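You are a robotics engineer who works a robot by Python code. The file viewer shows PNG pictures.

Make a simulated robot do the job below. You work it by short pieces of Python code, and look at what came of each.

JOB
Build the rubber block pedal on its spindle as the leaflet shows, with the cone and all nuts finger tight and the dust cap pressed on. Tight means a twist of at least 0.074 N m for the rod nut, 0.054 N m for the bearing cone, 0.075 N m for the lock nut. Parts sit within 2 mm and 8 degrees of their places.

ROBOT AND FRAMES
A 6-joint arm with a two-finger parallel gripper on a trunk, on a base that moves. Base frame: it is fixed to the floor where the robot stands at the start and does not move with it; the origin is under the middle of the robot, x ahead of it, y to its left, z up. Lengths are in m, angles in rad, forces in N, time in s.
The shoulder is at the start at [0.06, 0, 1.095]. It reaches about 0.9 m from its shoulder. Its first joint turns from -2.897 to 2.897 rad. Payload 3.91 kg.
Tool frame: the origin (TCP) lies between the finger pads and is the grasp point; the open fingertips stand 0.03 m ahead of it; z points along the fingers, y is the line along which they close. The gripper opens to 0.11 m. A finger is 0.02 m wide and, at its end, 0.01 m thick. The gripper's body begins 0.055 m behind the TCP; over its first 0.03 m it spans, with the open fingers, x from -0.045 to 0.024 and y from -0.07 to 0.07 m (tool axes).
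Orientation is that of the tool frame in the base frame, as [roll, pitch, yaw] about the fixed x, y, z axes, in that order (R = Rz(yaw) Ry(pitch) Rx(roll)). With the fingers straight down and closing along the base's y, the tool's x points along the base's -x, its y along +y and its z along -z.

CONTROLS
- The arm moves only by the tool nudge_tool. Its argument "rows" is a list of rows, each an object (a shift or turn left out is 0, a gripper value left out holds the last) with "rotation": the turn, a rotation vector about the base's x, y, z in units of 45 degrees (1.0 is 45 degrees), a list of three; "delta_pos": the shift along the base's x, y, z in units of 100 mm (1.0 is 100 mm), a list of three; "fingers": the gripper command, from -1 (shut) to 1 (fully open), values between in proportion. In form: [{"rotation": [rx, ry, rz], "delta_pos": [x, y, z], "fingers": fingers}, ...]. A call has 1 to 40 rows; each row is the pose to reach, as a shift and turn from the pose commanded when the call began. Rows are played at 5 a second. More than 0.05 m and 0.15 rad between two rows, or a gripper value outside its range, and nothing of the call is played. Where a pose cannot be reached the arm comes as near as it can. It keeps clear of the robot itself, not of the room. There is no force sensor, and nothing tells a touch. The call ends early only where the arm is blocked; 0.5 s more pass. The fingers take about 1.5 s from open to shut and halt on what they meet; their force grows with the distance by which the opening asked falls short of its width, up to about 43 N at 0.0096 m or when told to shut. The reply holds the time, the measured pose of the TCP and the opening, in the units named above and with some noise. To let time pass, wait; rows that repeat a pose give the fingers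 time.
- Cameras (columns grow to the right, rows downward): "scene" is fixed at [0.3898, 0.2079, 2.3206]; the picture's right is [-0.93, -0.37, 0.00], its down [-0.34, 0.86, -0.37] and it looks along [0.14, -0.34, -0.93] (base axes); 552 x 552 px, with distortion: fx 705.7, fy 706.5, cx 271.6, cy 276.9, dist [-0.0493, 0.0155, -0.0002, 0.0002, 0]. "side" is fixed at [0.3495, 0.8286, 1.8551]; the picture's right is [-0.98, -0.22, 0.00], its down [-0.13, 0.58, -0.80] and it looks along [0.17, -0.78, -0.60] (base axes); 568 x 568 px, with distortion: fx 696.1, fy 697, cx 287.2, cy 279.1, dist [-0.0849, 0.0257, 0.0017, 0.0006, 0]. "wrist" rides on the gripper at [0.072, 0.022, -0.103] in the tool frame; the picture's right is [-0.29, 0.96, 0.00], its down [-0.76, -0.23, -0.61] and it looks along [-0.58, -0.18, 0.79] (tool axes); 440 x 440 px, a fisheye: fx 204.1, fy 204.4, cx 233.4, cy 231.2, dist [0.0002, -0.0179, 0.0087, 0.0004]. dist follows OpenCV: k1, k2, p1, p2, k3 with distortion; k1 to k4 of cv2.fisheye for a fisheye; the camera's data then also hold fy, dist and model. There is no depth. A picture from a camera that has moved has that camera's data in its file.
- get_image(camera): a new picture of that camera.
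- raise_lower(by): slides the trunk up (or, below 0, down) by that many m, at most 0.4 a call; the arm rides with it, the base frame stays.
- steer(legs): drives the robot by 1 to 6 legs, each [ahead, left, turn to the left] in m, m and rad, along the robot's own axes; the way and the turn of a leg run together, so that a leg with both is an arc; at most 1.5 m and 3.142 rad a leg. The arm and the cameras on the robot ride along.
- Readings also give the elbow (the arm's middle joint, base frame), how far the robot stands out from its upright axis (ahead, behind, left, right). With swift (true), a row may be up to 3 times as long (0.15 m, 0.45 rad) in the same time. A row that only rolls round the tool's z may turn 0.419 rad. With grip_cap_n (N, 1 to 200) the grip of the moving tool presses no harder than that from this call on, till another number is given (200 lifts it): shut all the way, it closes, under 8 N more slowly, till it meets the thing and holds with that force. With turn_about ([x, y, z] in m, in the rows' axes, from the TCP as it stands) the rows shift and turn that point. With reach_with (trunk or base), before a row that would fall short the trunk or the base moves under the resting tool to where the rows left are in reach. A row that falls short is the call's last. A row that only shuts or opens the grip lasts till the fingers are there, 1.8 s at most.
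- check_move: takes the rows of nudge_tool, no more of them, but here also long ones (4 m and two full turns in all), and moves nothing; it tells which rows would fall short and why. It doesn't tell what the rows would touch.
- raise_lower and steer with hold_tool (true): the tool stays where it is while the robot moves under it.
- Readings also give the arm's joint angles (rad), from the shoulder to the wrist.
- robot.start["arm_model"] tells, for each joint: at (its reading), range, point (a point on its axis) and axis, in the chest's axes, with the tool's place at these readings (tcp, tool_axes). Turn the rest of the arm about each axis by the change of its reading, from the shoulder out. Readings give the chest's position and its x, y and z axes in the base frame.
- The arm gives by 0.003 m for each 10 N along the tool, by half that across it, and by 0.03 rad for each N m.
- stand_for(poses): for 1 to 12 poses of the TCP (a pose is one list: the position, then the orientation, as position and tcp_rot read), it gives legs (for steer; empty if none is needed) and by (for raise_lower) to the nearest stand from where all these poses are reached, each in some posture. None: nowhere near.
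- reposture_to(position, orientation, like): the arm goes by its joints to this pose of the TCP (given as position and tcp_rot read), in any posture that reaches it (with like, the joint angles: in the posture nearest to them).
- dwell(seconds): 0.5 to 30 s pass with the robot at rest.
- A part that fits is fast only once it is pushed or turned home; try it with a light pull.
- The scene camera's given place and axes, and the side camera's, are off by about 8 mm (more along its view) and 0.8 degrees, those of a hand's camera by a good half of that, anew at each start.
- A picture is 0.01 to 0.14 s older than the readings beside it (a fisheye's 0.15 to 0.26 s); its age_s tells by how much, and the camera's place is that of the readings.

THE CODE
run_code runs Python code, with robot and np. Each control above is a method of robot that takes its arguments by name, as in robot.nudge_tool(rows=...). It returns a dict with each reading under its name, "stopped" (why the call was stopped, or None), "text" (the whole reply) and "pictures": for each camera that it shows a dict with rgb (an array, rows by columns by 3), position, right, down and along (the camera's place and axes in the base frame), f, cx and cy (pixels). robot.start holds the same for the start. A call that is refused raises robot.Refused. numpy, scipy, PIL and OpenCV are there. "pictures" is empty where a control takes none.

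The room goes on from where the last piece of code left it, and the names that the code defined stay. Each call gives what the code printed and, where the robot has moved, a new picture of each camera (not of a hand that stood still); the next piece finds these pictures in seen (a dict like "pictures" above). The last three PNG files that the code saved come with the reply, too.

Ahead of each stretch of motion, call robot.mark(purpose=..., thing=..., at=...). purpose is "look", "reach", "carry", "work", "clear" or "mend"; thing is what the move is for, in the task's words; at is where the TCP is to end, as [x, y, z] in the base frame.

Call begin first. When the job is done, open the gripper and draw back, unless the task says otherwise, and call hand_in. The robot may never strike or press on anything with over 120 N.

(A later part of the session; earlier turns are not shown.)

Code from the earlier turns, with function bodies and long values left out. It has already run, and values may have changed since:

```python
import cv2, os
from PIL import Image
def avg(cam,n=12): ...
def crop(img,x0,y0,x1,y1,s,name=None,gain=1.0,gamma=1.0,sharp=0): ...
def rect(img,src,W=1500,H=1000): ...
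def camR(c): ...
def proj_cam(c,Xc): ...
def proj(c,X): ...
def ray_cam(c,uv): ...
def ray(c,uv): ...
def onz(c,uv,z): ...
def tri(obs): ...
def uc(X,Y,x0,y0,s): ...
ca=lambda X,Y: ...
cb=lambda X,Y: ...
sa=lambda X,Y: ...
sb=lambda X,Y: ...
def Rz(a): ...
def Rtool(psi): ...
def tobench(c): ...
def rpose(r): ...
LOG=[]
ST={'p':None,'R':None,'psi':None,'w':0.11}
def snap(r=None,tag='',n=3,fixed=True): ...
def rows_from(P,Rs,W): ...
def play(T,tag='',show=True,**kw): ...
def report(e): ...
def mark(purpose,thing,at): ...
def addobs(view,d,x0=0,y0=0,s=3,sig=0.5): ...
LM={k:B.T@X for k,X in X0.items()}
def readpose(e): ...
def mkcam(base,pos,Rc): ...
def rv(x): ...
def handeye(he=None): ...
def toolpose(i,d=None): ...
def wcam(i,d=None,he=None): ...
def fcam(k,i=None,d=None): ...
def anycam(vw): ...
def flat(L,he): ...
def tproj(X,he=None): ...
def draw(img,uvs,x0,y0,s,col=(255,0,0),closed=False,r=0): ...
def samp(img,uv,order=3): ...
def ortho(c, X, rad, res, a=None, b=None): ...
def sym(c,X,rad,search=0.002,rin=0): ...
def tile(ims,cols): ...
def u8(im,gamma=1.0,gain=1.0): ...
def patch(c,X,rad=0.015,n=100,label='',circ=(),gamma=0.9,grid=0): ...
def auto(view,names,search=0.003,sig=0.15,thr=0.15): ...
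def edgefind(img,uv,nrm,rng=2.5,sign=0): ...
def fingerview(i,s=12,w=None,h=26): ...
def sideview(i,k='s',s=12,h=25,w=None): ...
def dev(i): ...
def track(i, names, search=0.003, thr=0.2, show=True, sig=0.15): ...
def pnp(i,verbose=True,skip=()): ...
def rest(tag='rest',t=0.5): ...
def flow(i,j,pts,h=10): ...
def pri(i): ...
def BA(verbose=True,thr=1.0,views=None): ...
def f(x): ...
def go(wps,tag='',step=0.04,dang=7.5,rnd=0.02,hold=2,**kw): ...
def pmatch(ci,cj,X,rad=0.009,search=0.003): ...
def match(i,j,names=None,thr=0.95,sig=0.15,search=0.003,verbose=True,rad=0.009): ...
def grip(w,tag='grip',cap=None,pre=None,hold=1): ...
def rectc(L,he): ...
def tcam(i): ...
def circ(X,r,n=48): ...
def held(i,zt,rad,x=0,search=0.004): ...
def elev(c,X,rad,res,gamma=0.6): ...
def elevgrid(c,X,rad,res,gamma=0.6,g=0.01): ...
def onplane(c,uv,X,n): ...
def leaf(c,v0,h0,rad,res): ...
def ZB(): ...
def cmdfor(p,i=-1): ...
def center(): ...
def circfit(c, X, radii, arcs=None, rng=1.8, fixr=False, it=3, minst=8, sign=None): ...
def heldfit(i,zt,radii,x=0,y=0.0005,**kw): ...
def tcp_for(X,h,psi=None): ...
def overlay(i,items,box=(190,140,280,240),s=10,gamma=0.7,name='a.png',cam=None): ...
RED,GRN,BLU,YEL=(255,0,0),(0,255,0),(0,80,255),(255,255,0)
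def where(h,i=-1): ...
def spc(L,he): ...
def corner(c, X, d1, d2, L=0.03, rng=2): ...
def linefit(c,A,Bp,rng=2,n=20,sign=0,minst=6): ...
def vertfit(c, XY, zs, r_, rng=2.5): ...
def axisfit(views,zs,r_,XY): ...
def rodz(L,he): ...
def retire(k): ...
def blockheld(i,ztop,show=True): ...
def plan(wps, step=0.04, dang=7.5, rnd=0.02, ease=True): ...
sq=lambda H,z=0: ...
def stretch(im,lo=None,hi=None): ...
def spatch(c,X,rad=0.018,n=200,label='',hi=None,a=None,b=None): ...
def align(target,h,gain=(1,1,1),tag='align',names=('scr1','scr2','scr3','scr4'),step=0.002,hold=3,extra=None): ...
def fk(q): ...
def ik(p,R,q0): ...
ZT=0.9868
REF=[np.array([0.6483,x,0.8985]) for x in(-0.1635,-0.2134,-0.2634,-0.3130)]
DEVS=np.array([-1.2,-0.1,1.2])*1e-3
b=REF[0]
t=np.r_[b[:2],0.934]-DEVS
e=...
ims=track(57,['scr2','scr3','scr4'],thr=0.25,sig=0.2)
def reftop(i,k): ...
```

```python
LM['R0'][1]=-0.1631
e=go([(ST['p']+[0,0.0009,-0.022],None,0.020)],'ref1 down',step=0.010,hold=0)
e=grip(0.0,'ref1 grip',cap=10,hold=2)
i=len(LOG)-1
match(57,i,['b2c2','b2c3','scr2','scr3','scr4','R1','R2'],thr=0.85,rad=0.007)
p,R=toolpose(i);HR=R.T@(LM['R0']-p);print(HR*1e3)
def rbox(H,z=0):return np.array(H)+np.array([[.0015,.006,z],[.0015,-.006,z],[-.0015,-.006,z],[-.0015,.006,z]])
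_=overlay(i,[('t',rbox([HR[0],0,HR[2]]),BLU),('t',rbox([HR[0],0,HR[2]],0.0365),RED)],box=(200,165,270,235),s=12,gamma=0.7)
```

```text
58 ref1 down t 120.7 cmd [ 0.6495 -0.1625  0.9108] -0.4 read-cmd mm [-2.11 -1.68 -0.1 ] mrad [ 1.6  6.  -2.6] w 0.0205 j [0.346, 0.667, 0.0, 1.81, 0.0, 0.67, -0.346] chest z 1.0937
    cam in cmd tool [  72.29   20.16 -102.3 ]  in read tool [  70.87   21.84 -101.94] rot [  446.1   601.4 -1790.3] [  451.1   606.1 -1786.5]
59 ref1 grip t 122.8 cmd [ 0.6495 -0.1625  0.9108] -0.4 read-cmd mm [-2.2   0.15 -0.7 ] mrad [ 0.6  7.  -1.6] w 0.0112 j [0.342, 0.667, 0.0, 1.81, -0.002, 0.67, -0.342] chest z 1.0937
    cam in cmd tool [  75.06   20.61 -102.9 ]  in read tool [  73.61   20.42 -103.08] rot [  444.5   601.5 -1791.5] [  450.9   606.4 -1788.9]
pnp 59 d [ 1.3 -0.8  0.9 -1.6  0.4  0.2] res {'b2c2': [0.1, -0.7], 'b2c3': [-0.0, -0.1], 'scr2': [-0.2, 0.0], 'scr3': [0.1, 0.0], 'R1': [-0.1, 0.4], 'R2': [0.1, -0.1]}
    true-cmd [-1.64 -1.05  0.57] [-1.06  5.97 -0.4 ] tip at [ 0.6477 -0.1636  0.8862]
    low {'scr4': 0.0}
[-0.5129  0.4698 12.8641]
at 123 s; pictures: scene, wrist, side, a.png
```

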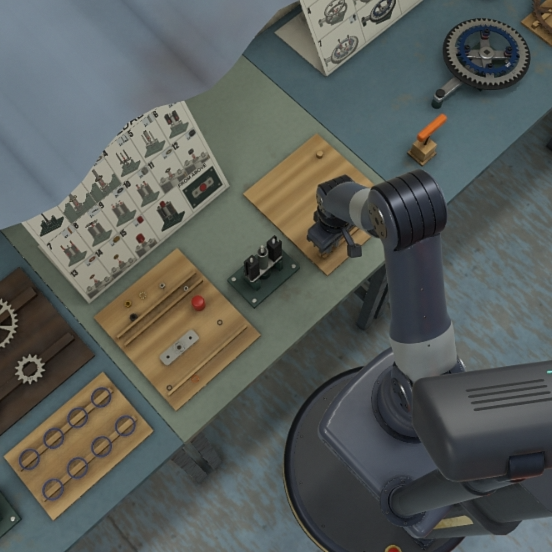

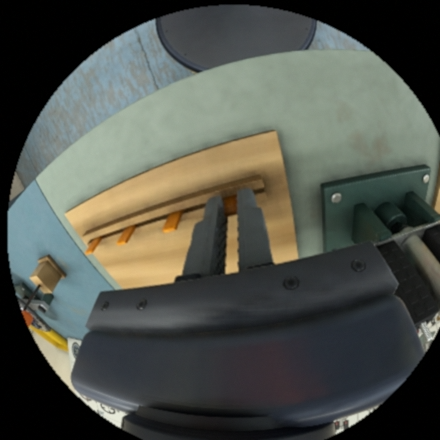

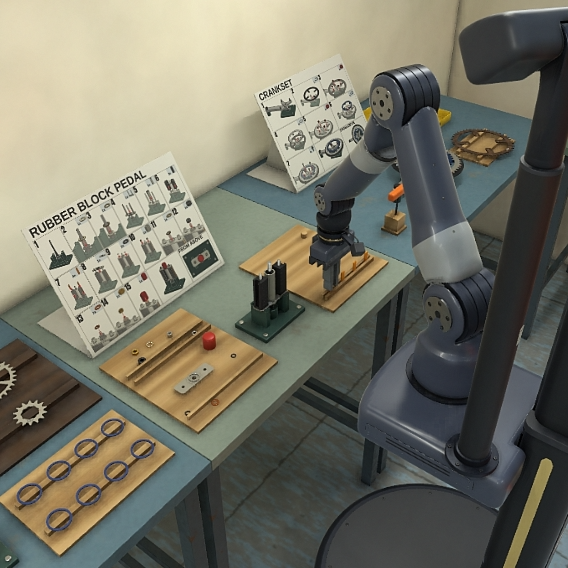

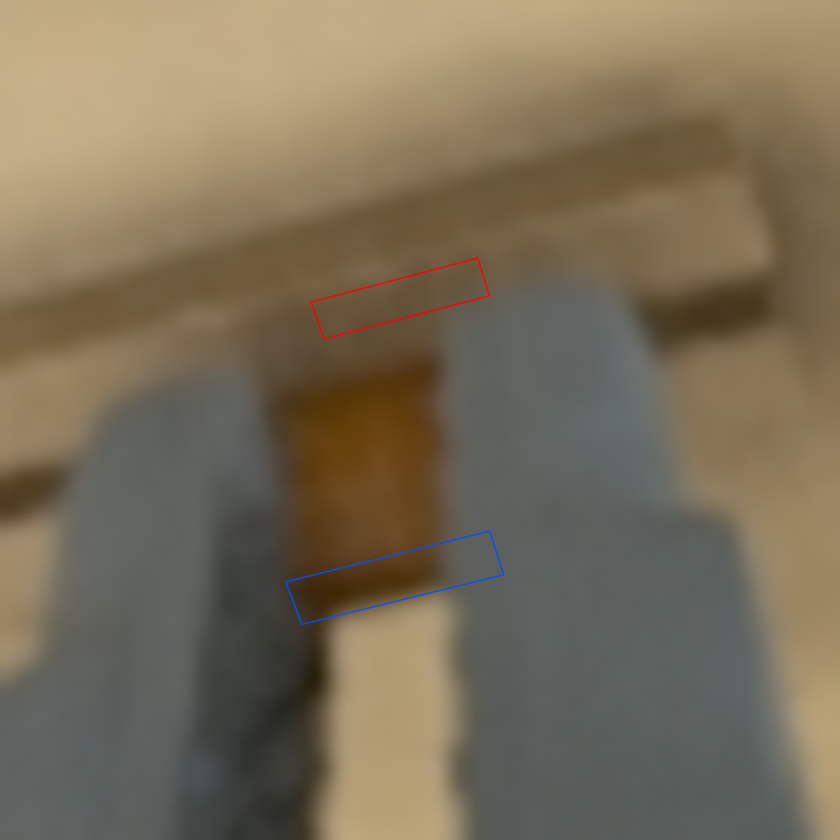

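```python
HRB=np.array([-0.0005,0.0,0.0494])
SLR=np.r_[LM['rodR'][:2]+[0,-0.010],ZT];SLL=np.r_[LM['rodL'][:2]+[0,0.010],ZT]
t=tcp_for(SLR+[0,0,0.004],HRB,89.8)-DEVS
mark('carry','reflector',[t[0],t[1],1.015])
e=go([(ST['p']+[0,0,0.06],None,None),([t[0]-0.005,t[1]-0.02,1.075],85,None),(t+[0,0,0.014],89.8,None),(t,None,None,0.004)],'ref1 over slot',rnd=0.02)
ims=track(-1,['scr1','scr2','scr3','scr4'],thr=0.1,search=0.002)
def slotbox(S):return np.array(S)+np.array([[.0065,.002,0],[.0065,-.002,0],[-.0065,-.002,0],[-.0065,.002,0]])
def blockbox(rod,sg):return np.r_[rod[:2],ZT]+np.array([[.0109,sg*.0134,0],[.0109,-sg*.0109,0],[-.0109,-sg*.0109,0],[-.0109,sg*.0134,0]])
print('err',(SLR-where(HRB))*1e3)
_=overlay(-1,[('t',rbox(HRB),RED),('t',rbox(HRB,-0.0365),BLU),('w',slotbox(SLR),GRN),('w',blockbox(LM['rodR'],-1),GRN)],box=(200,160,270,230),s=13,gamma=0.6)
crop(e['w']['rgb'],200,160,270,230,13,'b.png',gamma=0.6)
```

```text
60 ref1 over slot t 127.4 cmd [ 0.7095 -0.0597  1.039 ] 89.8 read-cmd mm [-0.06 -0.51 -0.3 ] mrad [ 5.   0.6 -4.7] w 0.0112 j [0.065, 0.48, 0.0, 1.588, 0.005, 1.073, -1.637] chest z 1.0937
    cam in cmd tool [  73.     22.48 -101.6 ]  in read tool [  72.08   22.14 -102.25] rot [  451.4   611.9 -1794.5] [  447.5   607.4 -1790.5]
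pnp 60 d [-0.4  0.1  0.1  0.6  1.1  1.2] res {'scr2': [0.0, 0.0], 'scr3': [-0.0, -0.1], 'scr4': [0.1, 0.1]}
    true-cmd [-0.86 -0.47 -0.3 ] [ 6.06  0.63 -3.61] tip at [ 0.7087 -0.06    1.0135]
err [-0.3149  0.0681 -2.5042]
at 127 s; pictures: scene, wrist, side, a.png, b.png
```

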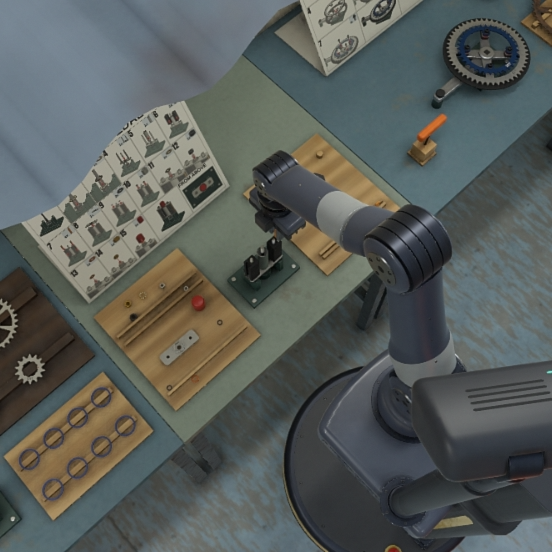

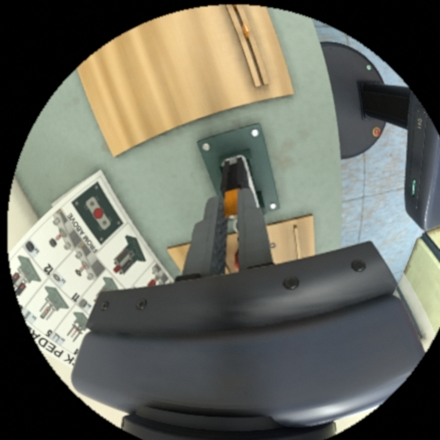

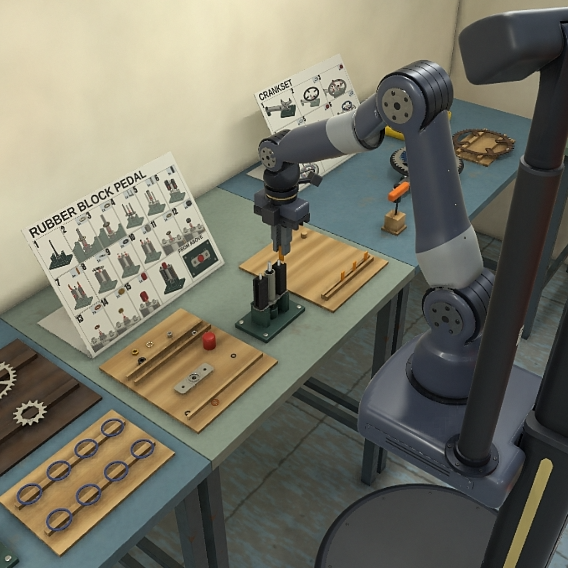

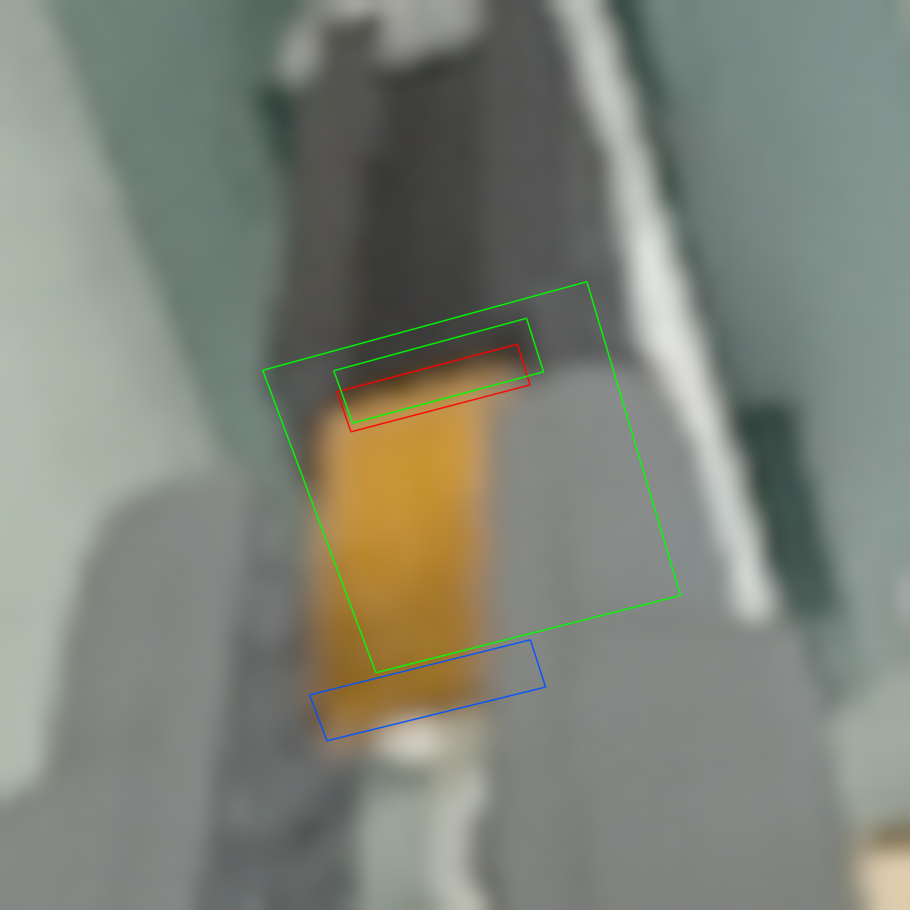

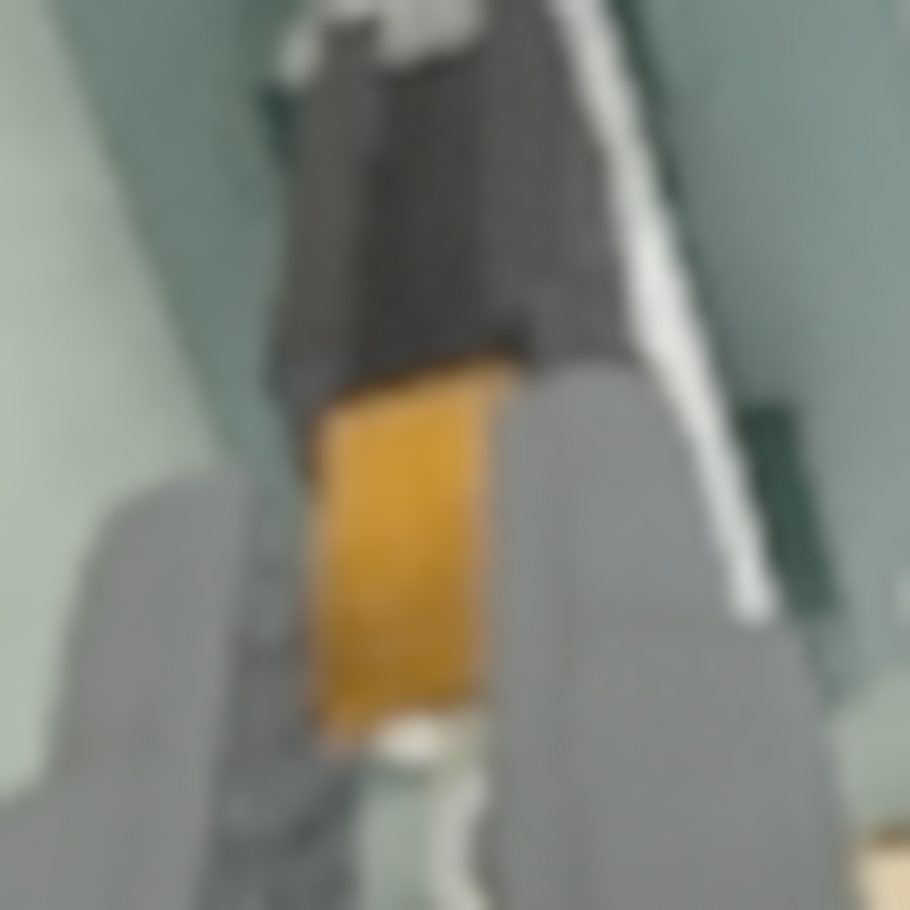

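```python
i=60;p,R=toolpose(i);ims=[]
for k in 'sc':
    c=fcam(k,i);cc=proj(c,where(HRB))[0].round().astype(int);x0,y0=cc[0]-14,cc[1]-22
    im=crop(c['rgb'],x0,y0,x0+28,y0+36,22,gamma=0.7)
    for z in (0,-0.0365):draw(im,proj(c,p+rbox(HRB,z)@R.T),x0,y0,22,RED,closed=True)
    draw(im,proj(c,blockbox(LM['rodR'],-1)),x0,y0,22,GRN,closed=True)
    draw(im,proj(c,circ(LM['rodR'],0.003)),x0,y0,22,GRN,closed=True);draw(im,proj(c,circ(LM['sptop'],0.004)),x0,y0,22,GRN,closed=True)
    ims.append(im)
Image.fromarray(np.hstack(ims)).save('a.png')
def refbottom(i,H,verbose=True):
    tc=tcam(i%len(LOG));o=linefit(tc,[H[0]+0.0015,-0.004,-H[2]],[H[0]+0.0015,0.004,-H[2]],n=11,rng=3)
    if verbose:print('lower edge: x of mid-plane',(H[0]-o[0])*1e3,'turn',o[1],o[2:])
    return H[0]-o[0]
refbottom(60,HRB)
tc=tcam(60)
im=u8(ortho(tc,[0.001,0,-0.035],(0.012,0.028),0.00006,a=[0,-1,0],b=[0,0,-1]),0.7)
for z in np.arange(0.010,0.061,0.005):
    y=int(im.shape[0]//2+(z-0.035)/0.00006);cv2.line(im,(0,y),(25,y),RED,1);cv2.putText(im,f'{z*1e3:.0f}',(28,y+4),0,0.5,RED,1)
for yy in(-.006,.006):x=int(im.shape[1]//2+yy/0.00006);cv2.line(im,(x,0),(x,im.shape[0]),GRN,1)
Image.fromarray(im).save('b.png')
```

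```text
lower edge: x of mid-plane -1.78239953757322 turn 1.0781204414200618 (11, np.float64(0.032079058492615026))
at 127 s; pictures: a.png, b.png
```

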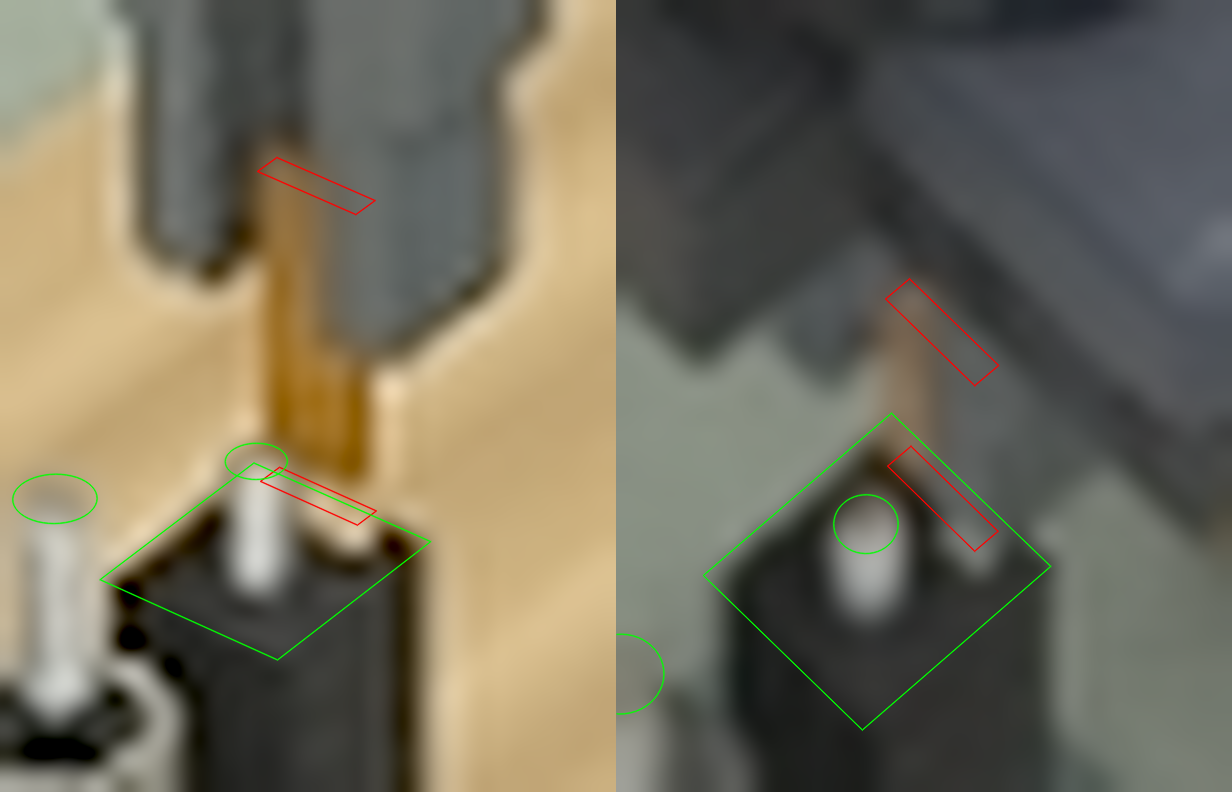

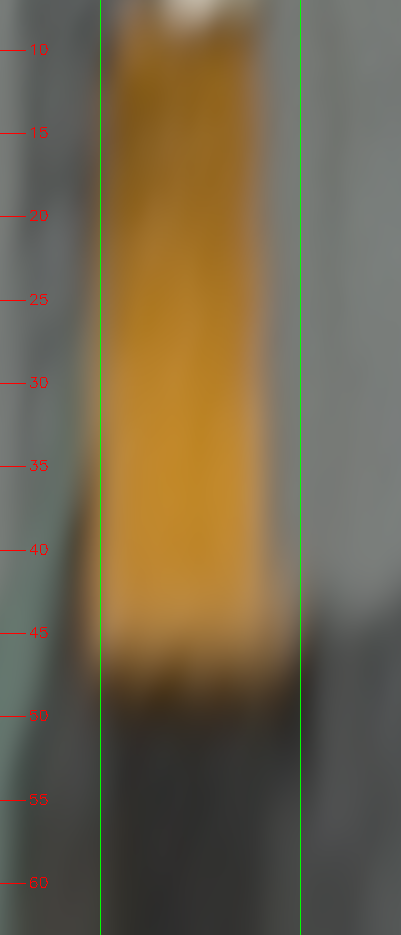

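```python
HRB=np.array([-0.0005,-0.0002,0.0466])
print('err',(SLR-where(HRB))*1e3)
e=go([(ST['p']+[-0.0002,0,-0.0085],None,None)],'ref1 enter',step=0.003)
ims=track(-1,['scr2','scr3','scr4'],thr=0.1,search=0.0015)
print('err',(SLR-where(HRB))*1e3);refbottom(-1,HRB)
def sidecrop(i,X,k='s',s=18,h=(16,22),items=()):
    c=fcam(k,i%len(LOG));cc=proj(c,X)[0].round().astype(int);x0,y0=cc[0]-h[0],cc[1]-h[1]
    im=crop(c['rgb'],x0,y0,x0+2*h[0],y0+2*h[1],s,gamma=0.7)
    for Y,col in items:draw(im,proj(c,Y),x0,y0,s,col,closed=True)
    return im
def both(i,X,box=(205,165,265,231),items=()):
    a=overlay(i,items,box=box,s=792/(box[3]-box[1]),gamma=0.6,name=None);b=sidecrop(i,X)
    Image.fromarray(np.hstack([a[:792],b[:792]])).save('a.png')
both(-1,SLR+[0,0,0.01])
```

```text
err [-0.5167  0.0865 -5.304 ]
61 ref1 enter t 128.9 cmd [ 0.7093 -0.0597  1.0305] 89.8 read-cmd mm [-0.28 -1.26  0.2 ] mrad [ 4.   0.6 -4.7] w 0.0112 j [0.063, 0.492, 0.0, 1.599, 0.005, 1.049, -1.637] chest z 1.0937
    cam in cmd tool [  72.7    23.75 -102.5 ]  in read tool [  71.13   23.2  -102.57] rot [  451.9   611.2 -1794. ] [  448.9   607.5 -1789.9]
pnp 61 d [-0.1  0.4 -0.3  0.5 -0.2  0.7] res {'scr2': [-0.1, -0.0], 'scr3': [-0.1, -0.1], 'scr4': [0.2, 0.2]}
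    true-cmd [-1.25 -0.47 -0.02] [ 5.47 -0.39 -3.69] tip at [ 0.7081 -0.06    1.0053]
err [0.0265 0.1137 2.9163]
lower edge: x of mid-plane -0.630888013605154 turn -0.9851230295749775 (11, np.float64(0.06402960481763842))
at 129 s; pictures: scene, wrist, side, a.png
```

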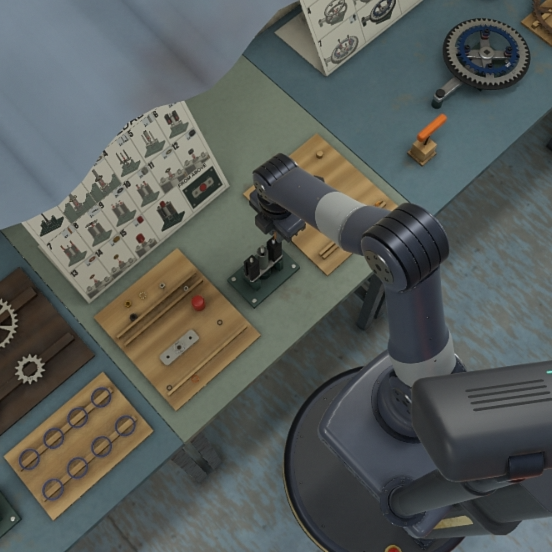

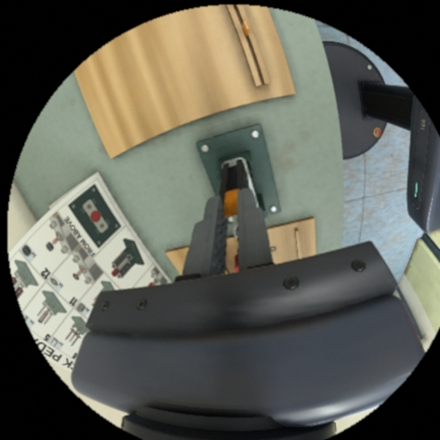

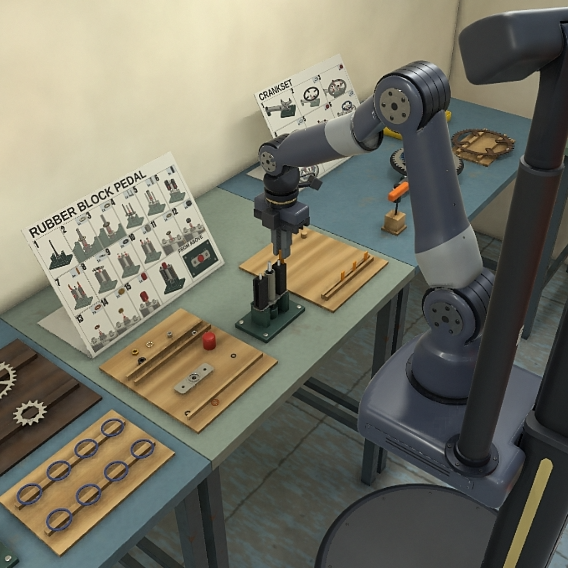

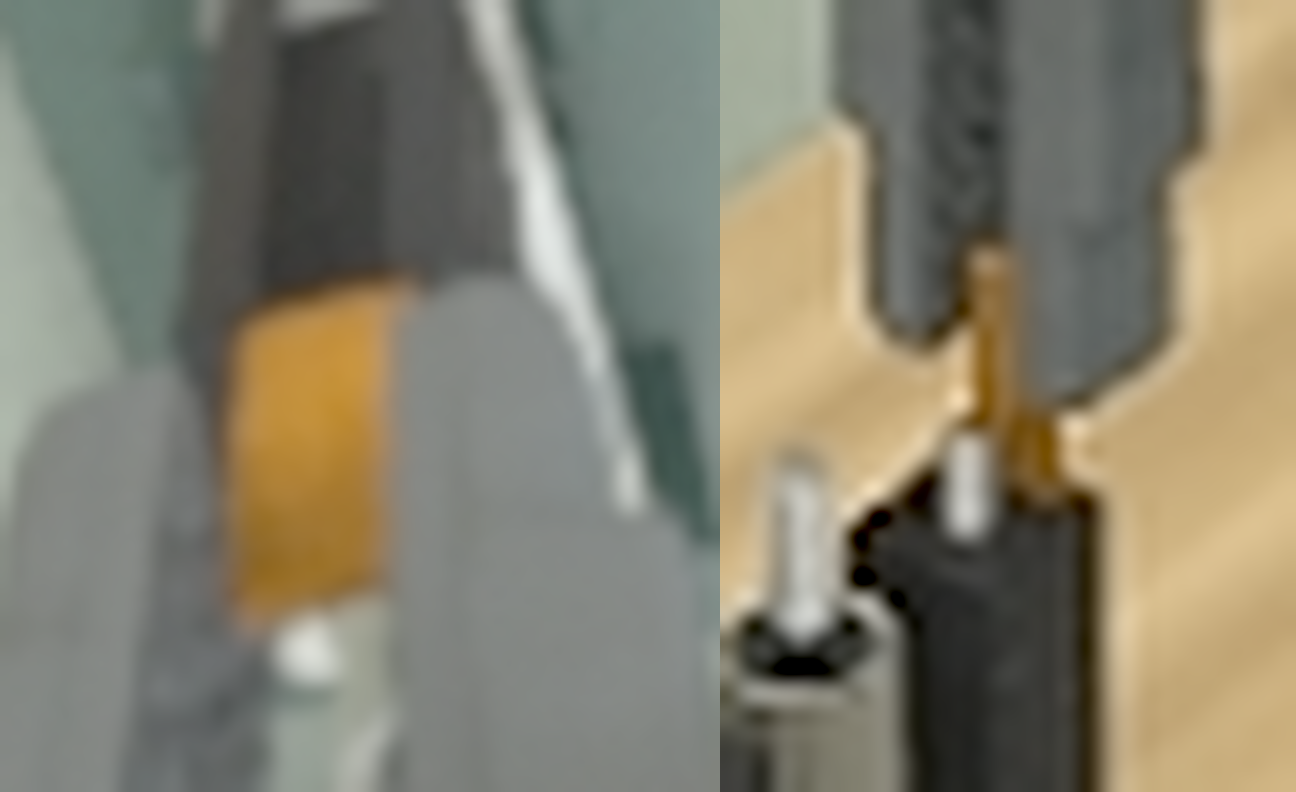

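```python
e=go([(ST['p']+[0,0,-0.006],None,None)],'ref1 in',step=0.003)
ims=track(-1,['scr2','scr3','scr4'],thr=0.1,search=0.0015)
print('err',(SLR-where(HRB))*1e3);x=refbottom(-1,HRB)
both(-1,SLR+[0,0,0.01])
```

```text
62 ref1 in t 130.2 cmd [ 0.7093 -0.0597  1.0245] 89.8 read-cmd mm [ 0.12  0.25 -1.1 ] mrad [ 4.   0.6 -4.7] w 0.0112 j [0.063, 0.506, 0.0, 1.606, 0.005, 1.03, -1.635] chest z 1.0937
    cam in cmd tool [  73.35   22.33 -101.1 ]  in read tool [  73.3    22.16 -102.48] rot [  451.7   611.1 -1793.5] [  448.7   607.3 -1789.4]
pnp 62 d [-0.5  0.2 -0.2  0.1  0.6  0.7] res {'scr2': [-0.1, -0.0], 'scr3': [0.0, -0.2], 'scr4': [0.1, 0.3]}
    true-cmd [-0.75 -0.18 -1.27] [ 4.95  0.29 -3.51] tip at [ 0.7086 -0.0598  0.998 ]
err [-0.4407 -0.1512 10.1696]
lower edge: x of mid-plane -0.5093063358422641 turn 1.105265057887496 (11, np.float64(0.03506037596112168))
at 130 s; pictures: scene, wrist, side, a.png
```

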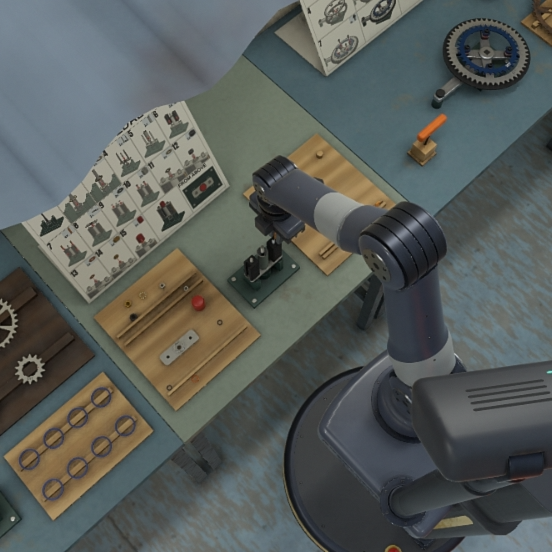

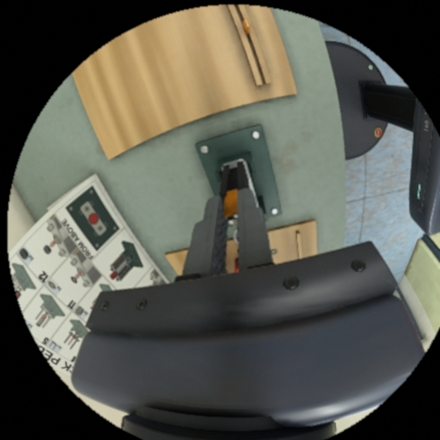

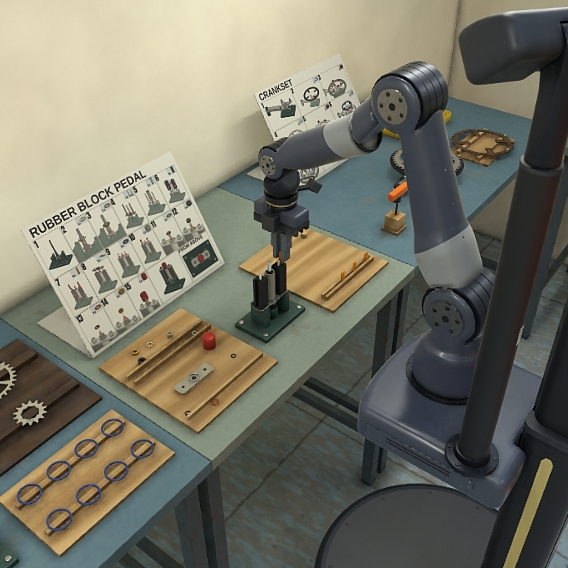

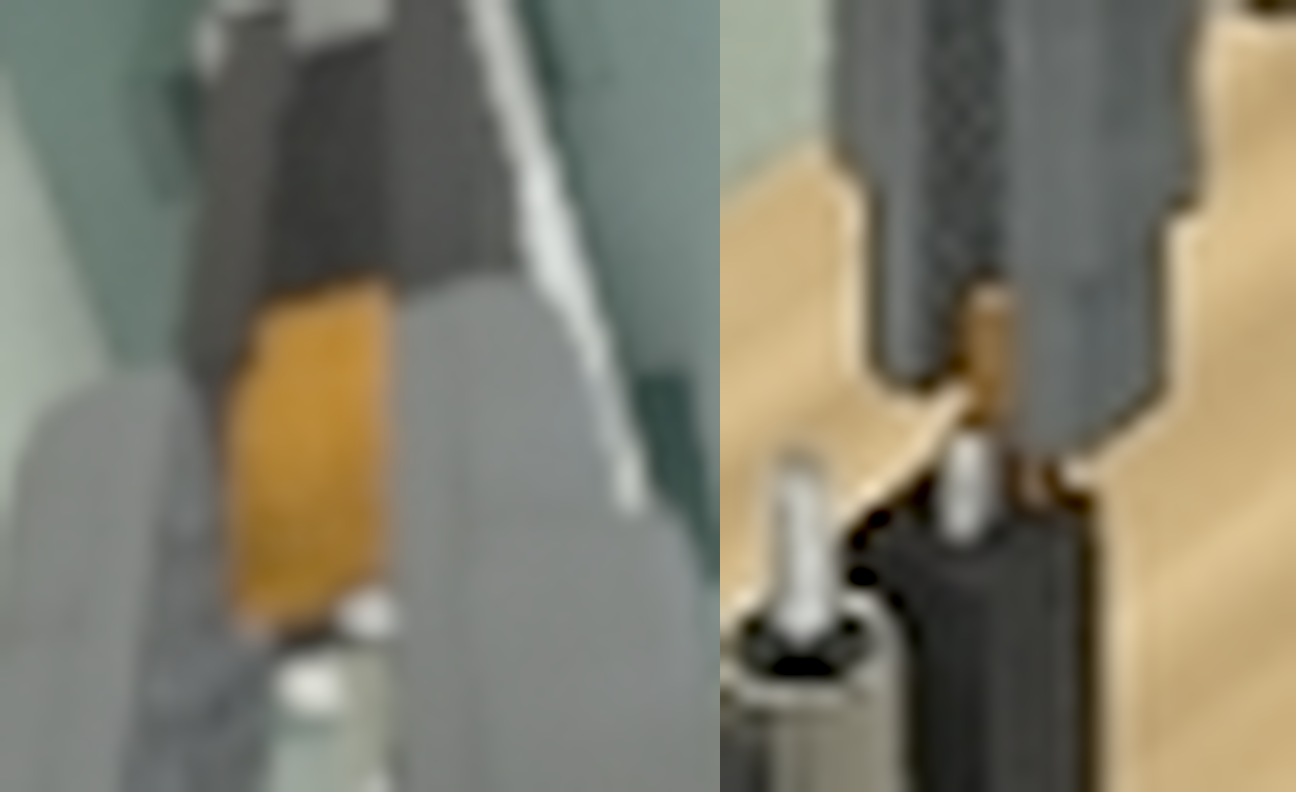

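```python
e=go([(ST['p']+[0,0,-0.007],None,None)],'ref1 deep',step=0.006,hold=0)
mark('clear','reflector',[0.7093,-0.0597,1.05])
e=grip(0.020,'ref1 release',hold=3)
both(-1,SLR+[0,0,0.0],box=(195,150,270,231))
```

```text
63 ref1 deep t 131.1 cmd [ 0.7093 -0.0597  1.0175] 89.8 read-cmd mm [-0.97  1.62  1.1 ] mrad [ 5.   0.6 -4.7] w 0.0112 j [0.063, 0.513, 0.0, 1.614, 0.005, 1.016, -1.635] chest z 1.0937
    cam in cmd tool [  71.97   24.31 -103.8 ]  in read tool [  73.18   23.06 -103.05] rot [  453.8   610.5 -1795.4] [  449.9   606.  -1791.4]
64 ref1 release t 132.3 cmd [ 0.7093 -0.0597  1.0175] 89.8 read-cmd mm [-0.75  1.39  0.6 ] mrad [-1.   6.6 -3.7] w 0.0197 j [0.059, 0.517, 0.0, 1.609, -0.002, 1.021, -1.628] chest z 1.0937
    cam in cmd tool [  71.33   22.73 -103.9 ]  in read tool [  72.9    22.39 -103.08] rot [  451.    599.9 -1796.9] [  448.2   605.2 -1790.8]
at 132 s; pictures: scene, wrist, side, a.png
```

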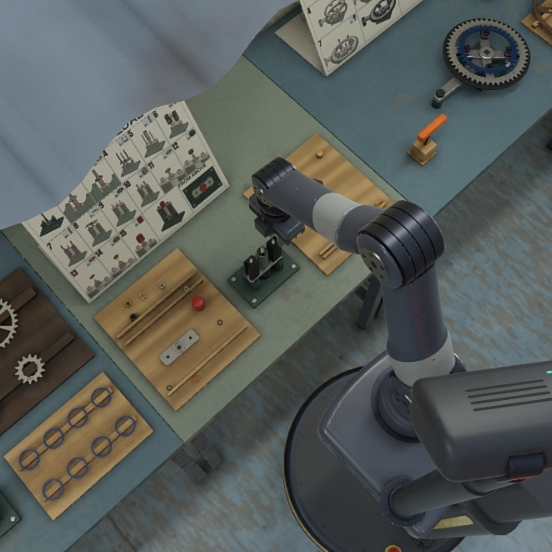

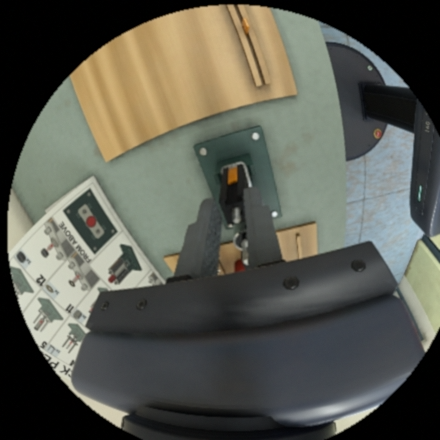

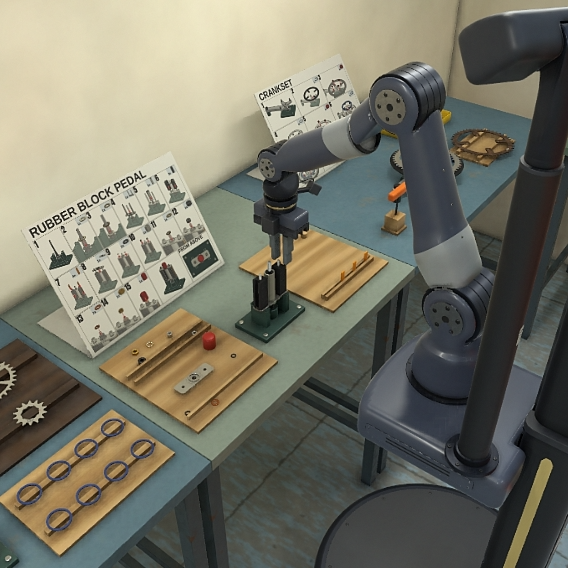

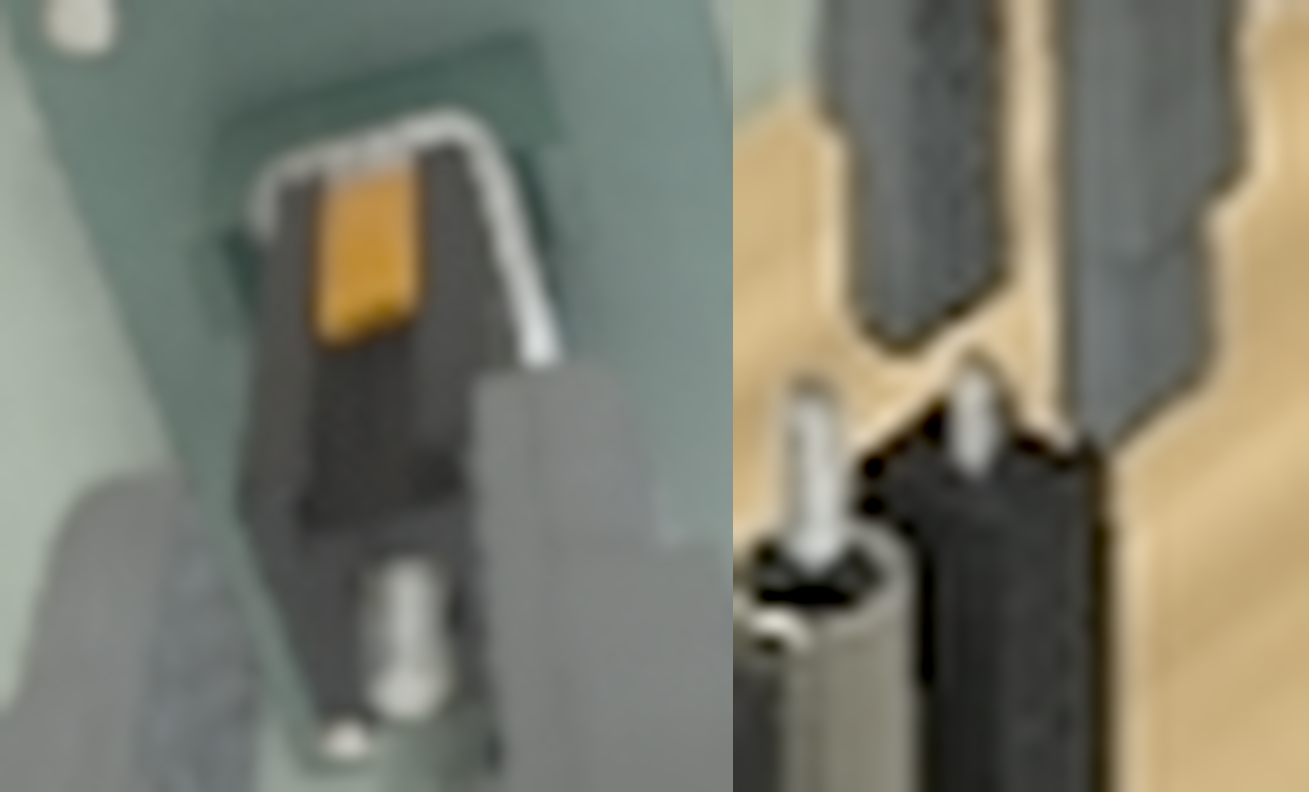

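```python
def getref(k,via):
    b=LM[f'R{k}'];t=np.r_[b[:2],0.9115]-np.array([-1.4,-0.8,0.7])*1e-3
    mark('reach','reflector',[b[0],b[1],0.912])
    go(via+[([t[0],t[1],0.985],-0.4,0.022),(t+[0,0,0.02],None,None),(t,None,None,0.010)],f'ref{k} down',rnd=0.02,hold=0)
    e=grip(0.0,f'ref{k} grip',cap=10,hold=2);i=len(LOG)-1
    match(59,i,['b2c2','b2c3','scr2','scr3']+[f'R{j}' for j in range(k+1,4)],thr=0.85,rad=0.007)
    p,R=toolpose(i);H=R.T@(b-p);print('top in hand',H*1e3,'width',e['width'])
    o=linefit(tcam(i),[H[0]-0.0015,0.0,-H[2]],[H[0]-0.0015,0.004,-H[2]],n=9,rng=3);print('far top edge -> x',(H[0]-o[0])*1e3,o[1:])
    overlay(i,[('t',rbox([H[0],0,H[2]]),BLU)],box=(200,165,270,235),s=10,gamma=0.7)
    return H
o=linefit(tcam(59),[HR[0]-0.0015,0.0,-HR[2]],[HR[0]-0.0015,0.004,-HR[2]],n=9,rng=3);print('first: far top edge -> x',(HR[0]-o[0])*1e3,o[1:])
LM['R1'][1]=-0.2132
H2=getref(1,[(ST['p']+[0,0,0.05],None,None)])
```

```text
first: far top edge -> x -0.5874550533967299 (np.float64(3.6295412434604533), 9, np.float64(0.03687228731167854))
65 ref1 down t 136.6 cmd [ 0.6497 -0.2124  0.9108] -0.4 read-cmd mm [-2.89  1.22  0.  ] mrad [-2.6  3.   0.4] w 0.021 j [0.456, 0.698, 0.0, 1.747, -0.007, 0.696, -0.45] chest z 1.0949
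    cam in cmd tool [  73.72   22.97 -102.2 ]  in read tool [  71.12   21.54 -102.04] rot [  445.7   606.4 -1790.3] [  450.1   606.4 -1791.3]
66 ref1 grip t 138.2 cmd [ 0.6497 -0.2124  0.9108] -0.4 read-cmd mm [-2.85  0.9   0.  ] mrad [ 0.6  2.  -1.6] w 0.0116 j [0.457, 0.698, 0.0, 1.747, 0.0, 0.698, -0.457] chest z 1.0949
    cam in cmd tool [  73.15   22.25 -102.8 ]  in read tool [  70.53   21.32 -102.65] rot [  447.7   606.3 -1791.8] [  449.5   607.7 -1789.8]
pnp 66 d [ 0.5 -0.8 -0.2 -3.2  0.4  0.6] res {'b2c2': [-0.5, -0.9], 'b2c3': [-0.4, -0.2], 'scr3': [-0.1, 0.1], 'R2': [0.1, 0.1]}
    true-cmd [-1.63  0.11 -0.11] [-3.32  1.14 -0.64] tip at [ 0.648  -0.2124  0.8855]
    low {'R3': 0.0}
top in hand [-0.2551 -0.8673 12.1943] width 0.0116
far top edge -> x 0.12100215248333795 (np.float64(2.4061636165896716), 9, np.float64(0.09177152643134091))
at 138 s; pictures: scene, wrist, side, a.png
```

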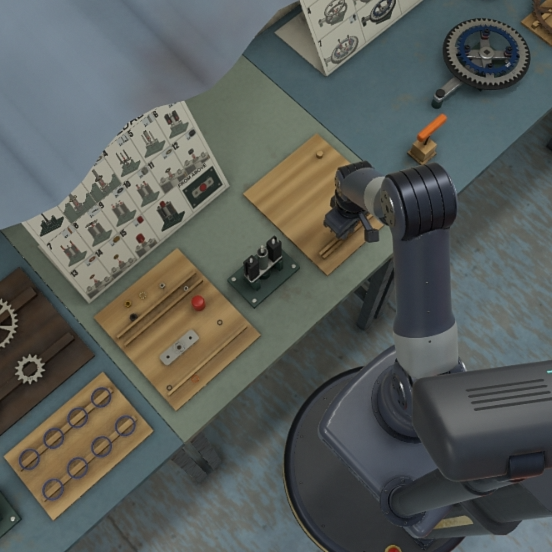

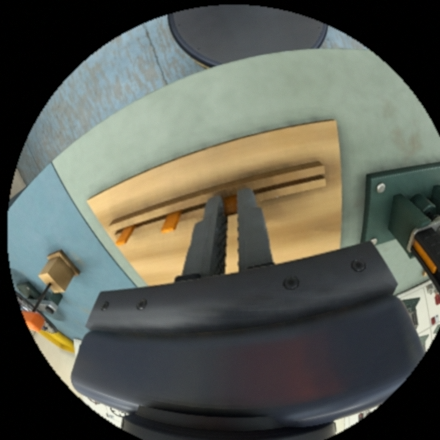

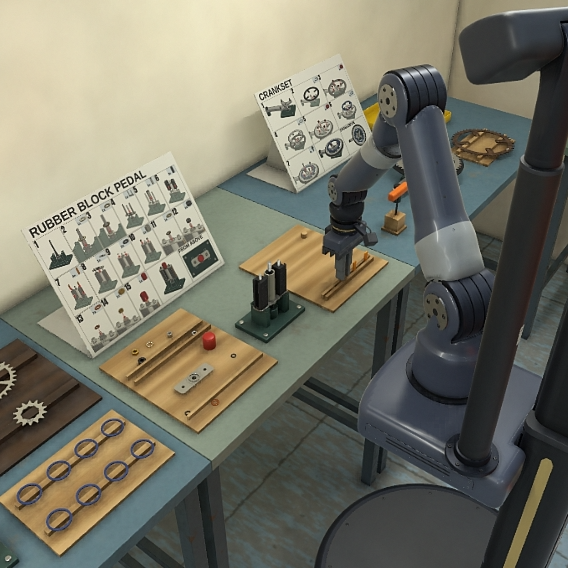

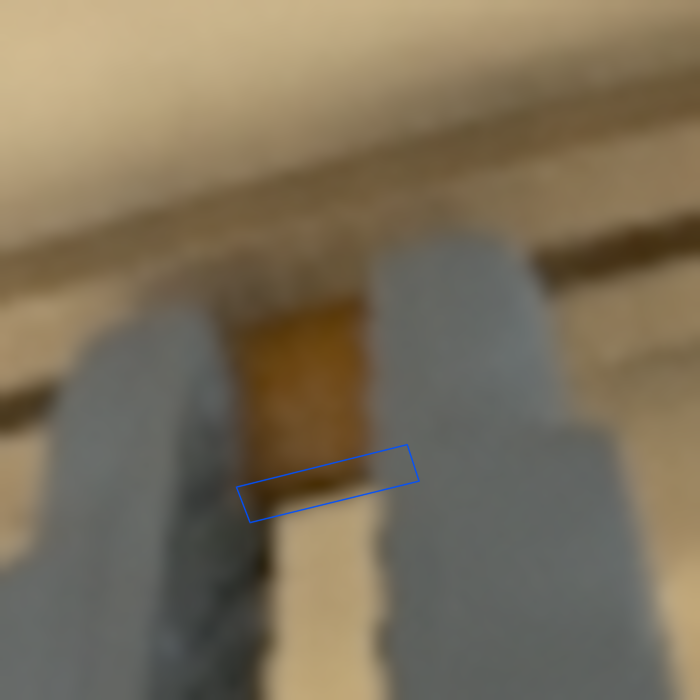

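```python
def overslot(H,S,psi,via,gap=0.003,names=('scr1','scr2','scr3','scr4'),DEV=(-1.1,-0.3,0.5)):
    Hb=np.array([H[0],-0.0002,H[2]+0.0337]);t=tcp_for(S+[0,0,gap],Hb,psi)-np.array(DEV)*1e-3
    mark('carry','reflector',[t[0],t[1],1.015])
    go([(ST['p']+[0,0,0.06],None,None)]+via(t)+[(t+[0,0,0.014],psi,None),(t,None,None,0.004)],'over slot',rnd=0.02)
    track(-1,list(names),thr=0.1,search=0.002)
    Hb[0]=refbottom(-1,Hb)
    print('err',(S-where(Hb))*1e3)
    both(-1,S+[0,0,0.01],items=[('t',rbox(Hb),RED),('w',slotbox(S),GRN),('w',blockbox(S-[0,np.sign(S[1]+0.018)*0.01,0],np.sign(S[1]+0.018)),GRN)])
    return Hb
Hb=overslot(H2,SLR,89.8,lambda t:[([t[0]-0.005,t[1]-0.02,1.075],85,None)])
```

```text
67 over slot t 142.9 cmd [ 0.7092 -0.0593  1.0352] 89.8 read-cmd mm [-1.8  -0.15  1.91] mrad [ 1.   3.6 -2.7] w 0.0116 j [0.061, 0.483, 0.0, 1.593, 0.002, 1.066, -1.634] chest z 1.0949
    cam in cmd tool [  73.11   23.11 -102.71]  in read tool [  72.91   21.48 -100.8 ] rot [  453.    605.5 -1794. ] [  450.2   607.1 -1790.3]
pnp 67 d [ 0.1  0.1 -0.2  0.1 -0.4 -0.1] res {'scr2': [-0.1, 0.0], 'scr3': [-0.0, -0.1], 'scr4': [0.1, 0.1]}
    true-cmd [-1.8  -0.48  0.89] [ 2.5   2.94 -2.53] tip at [ 0.7074 -0.0597  1.0109]
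lower edge: x of mid-plane 0.09927291806864408 turn 0.7306084228716123 (11, np.float64(0.0707759424439569))
err [ 0.8347  0.4211 -3.3892]
at 143 s; pictures: scene, wrist, side, a.png
```

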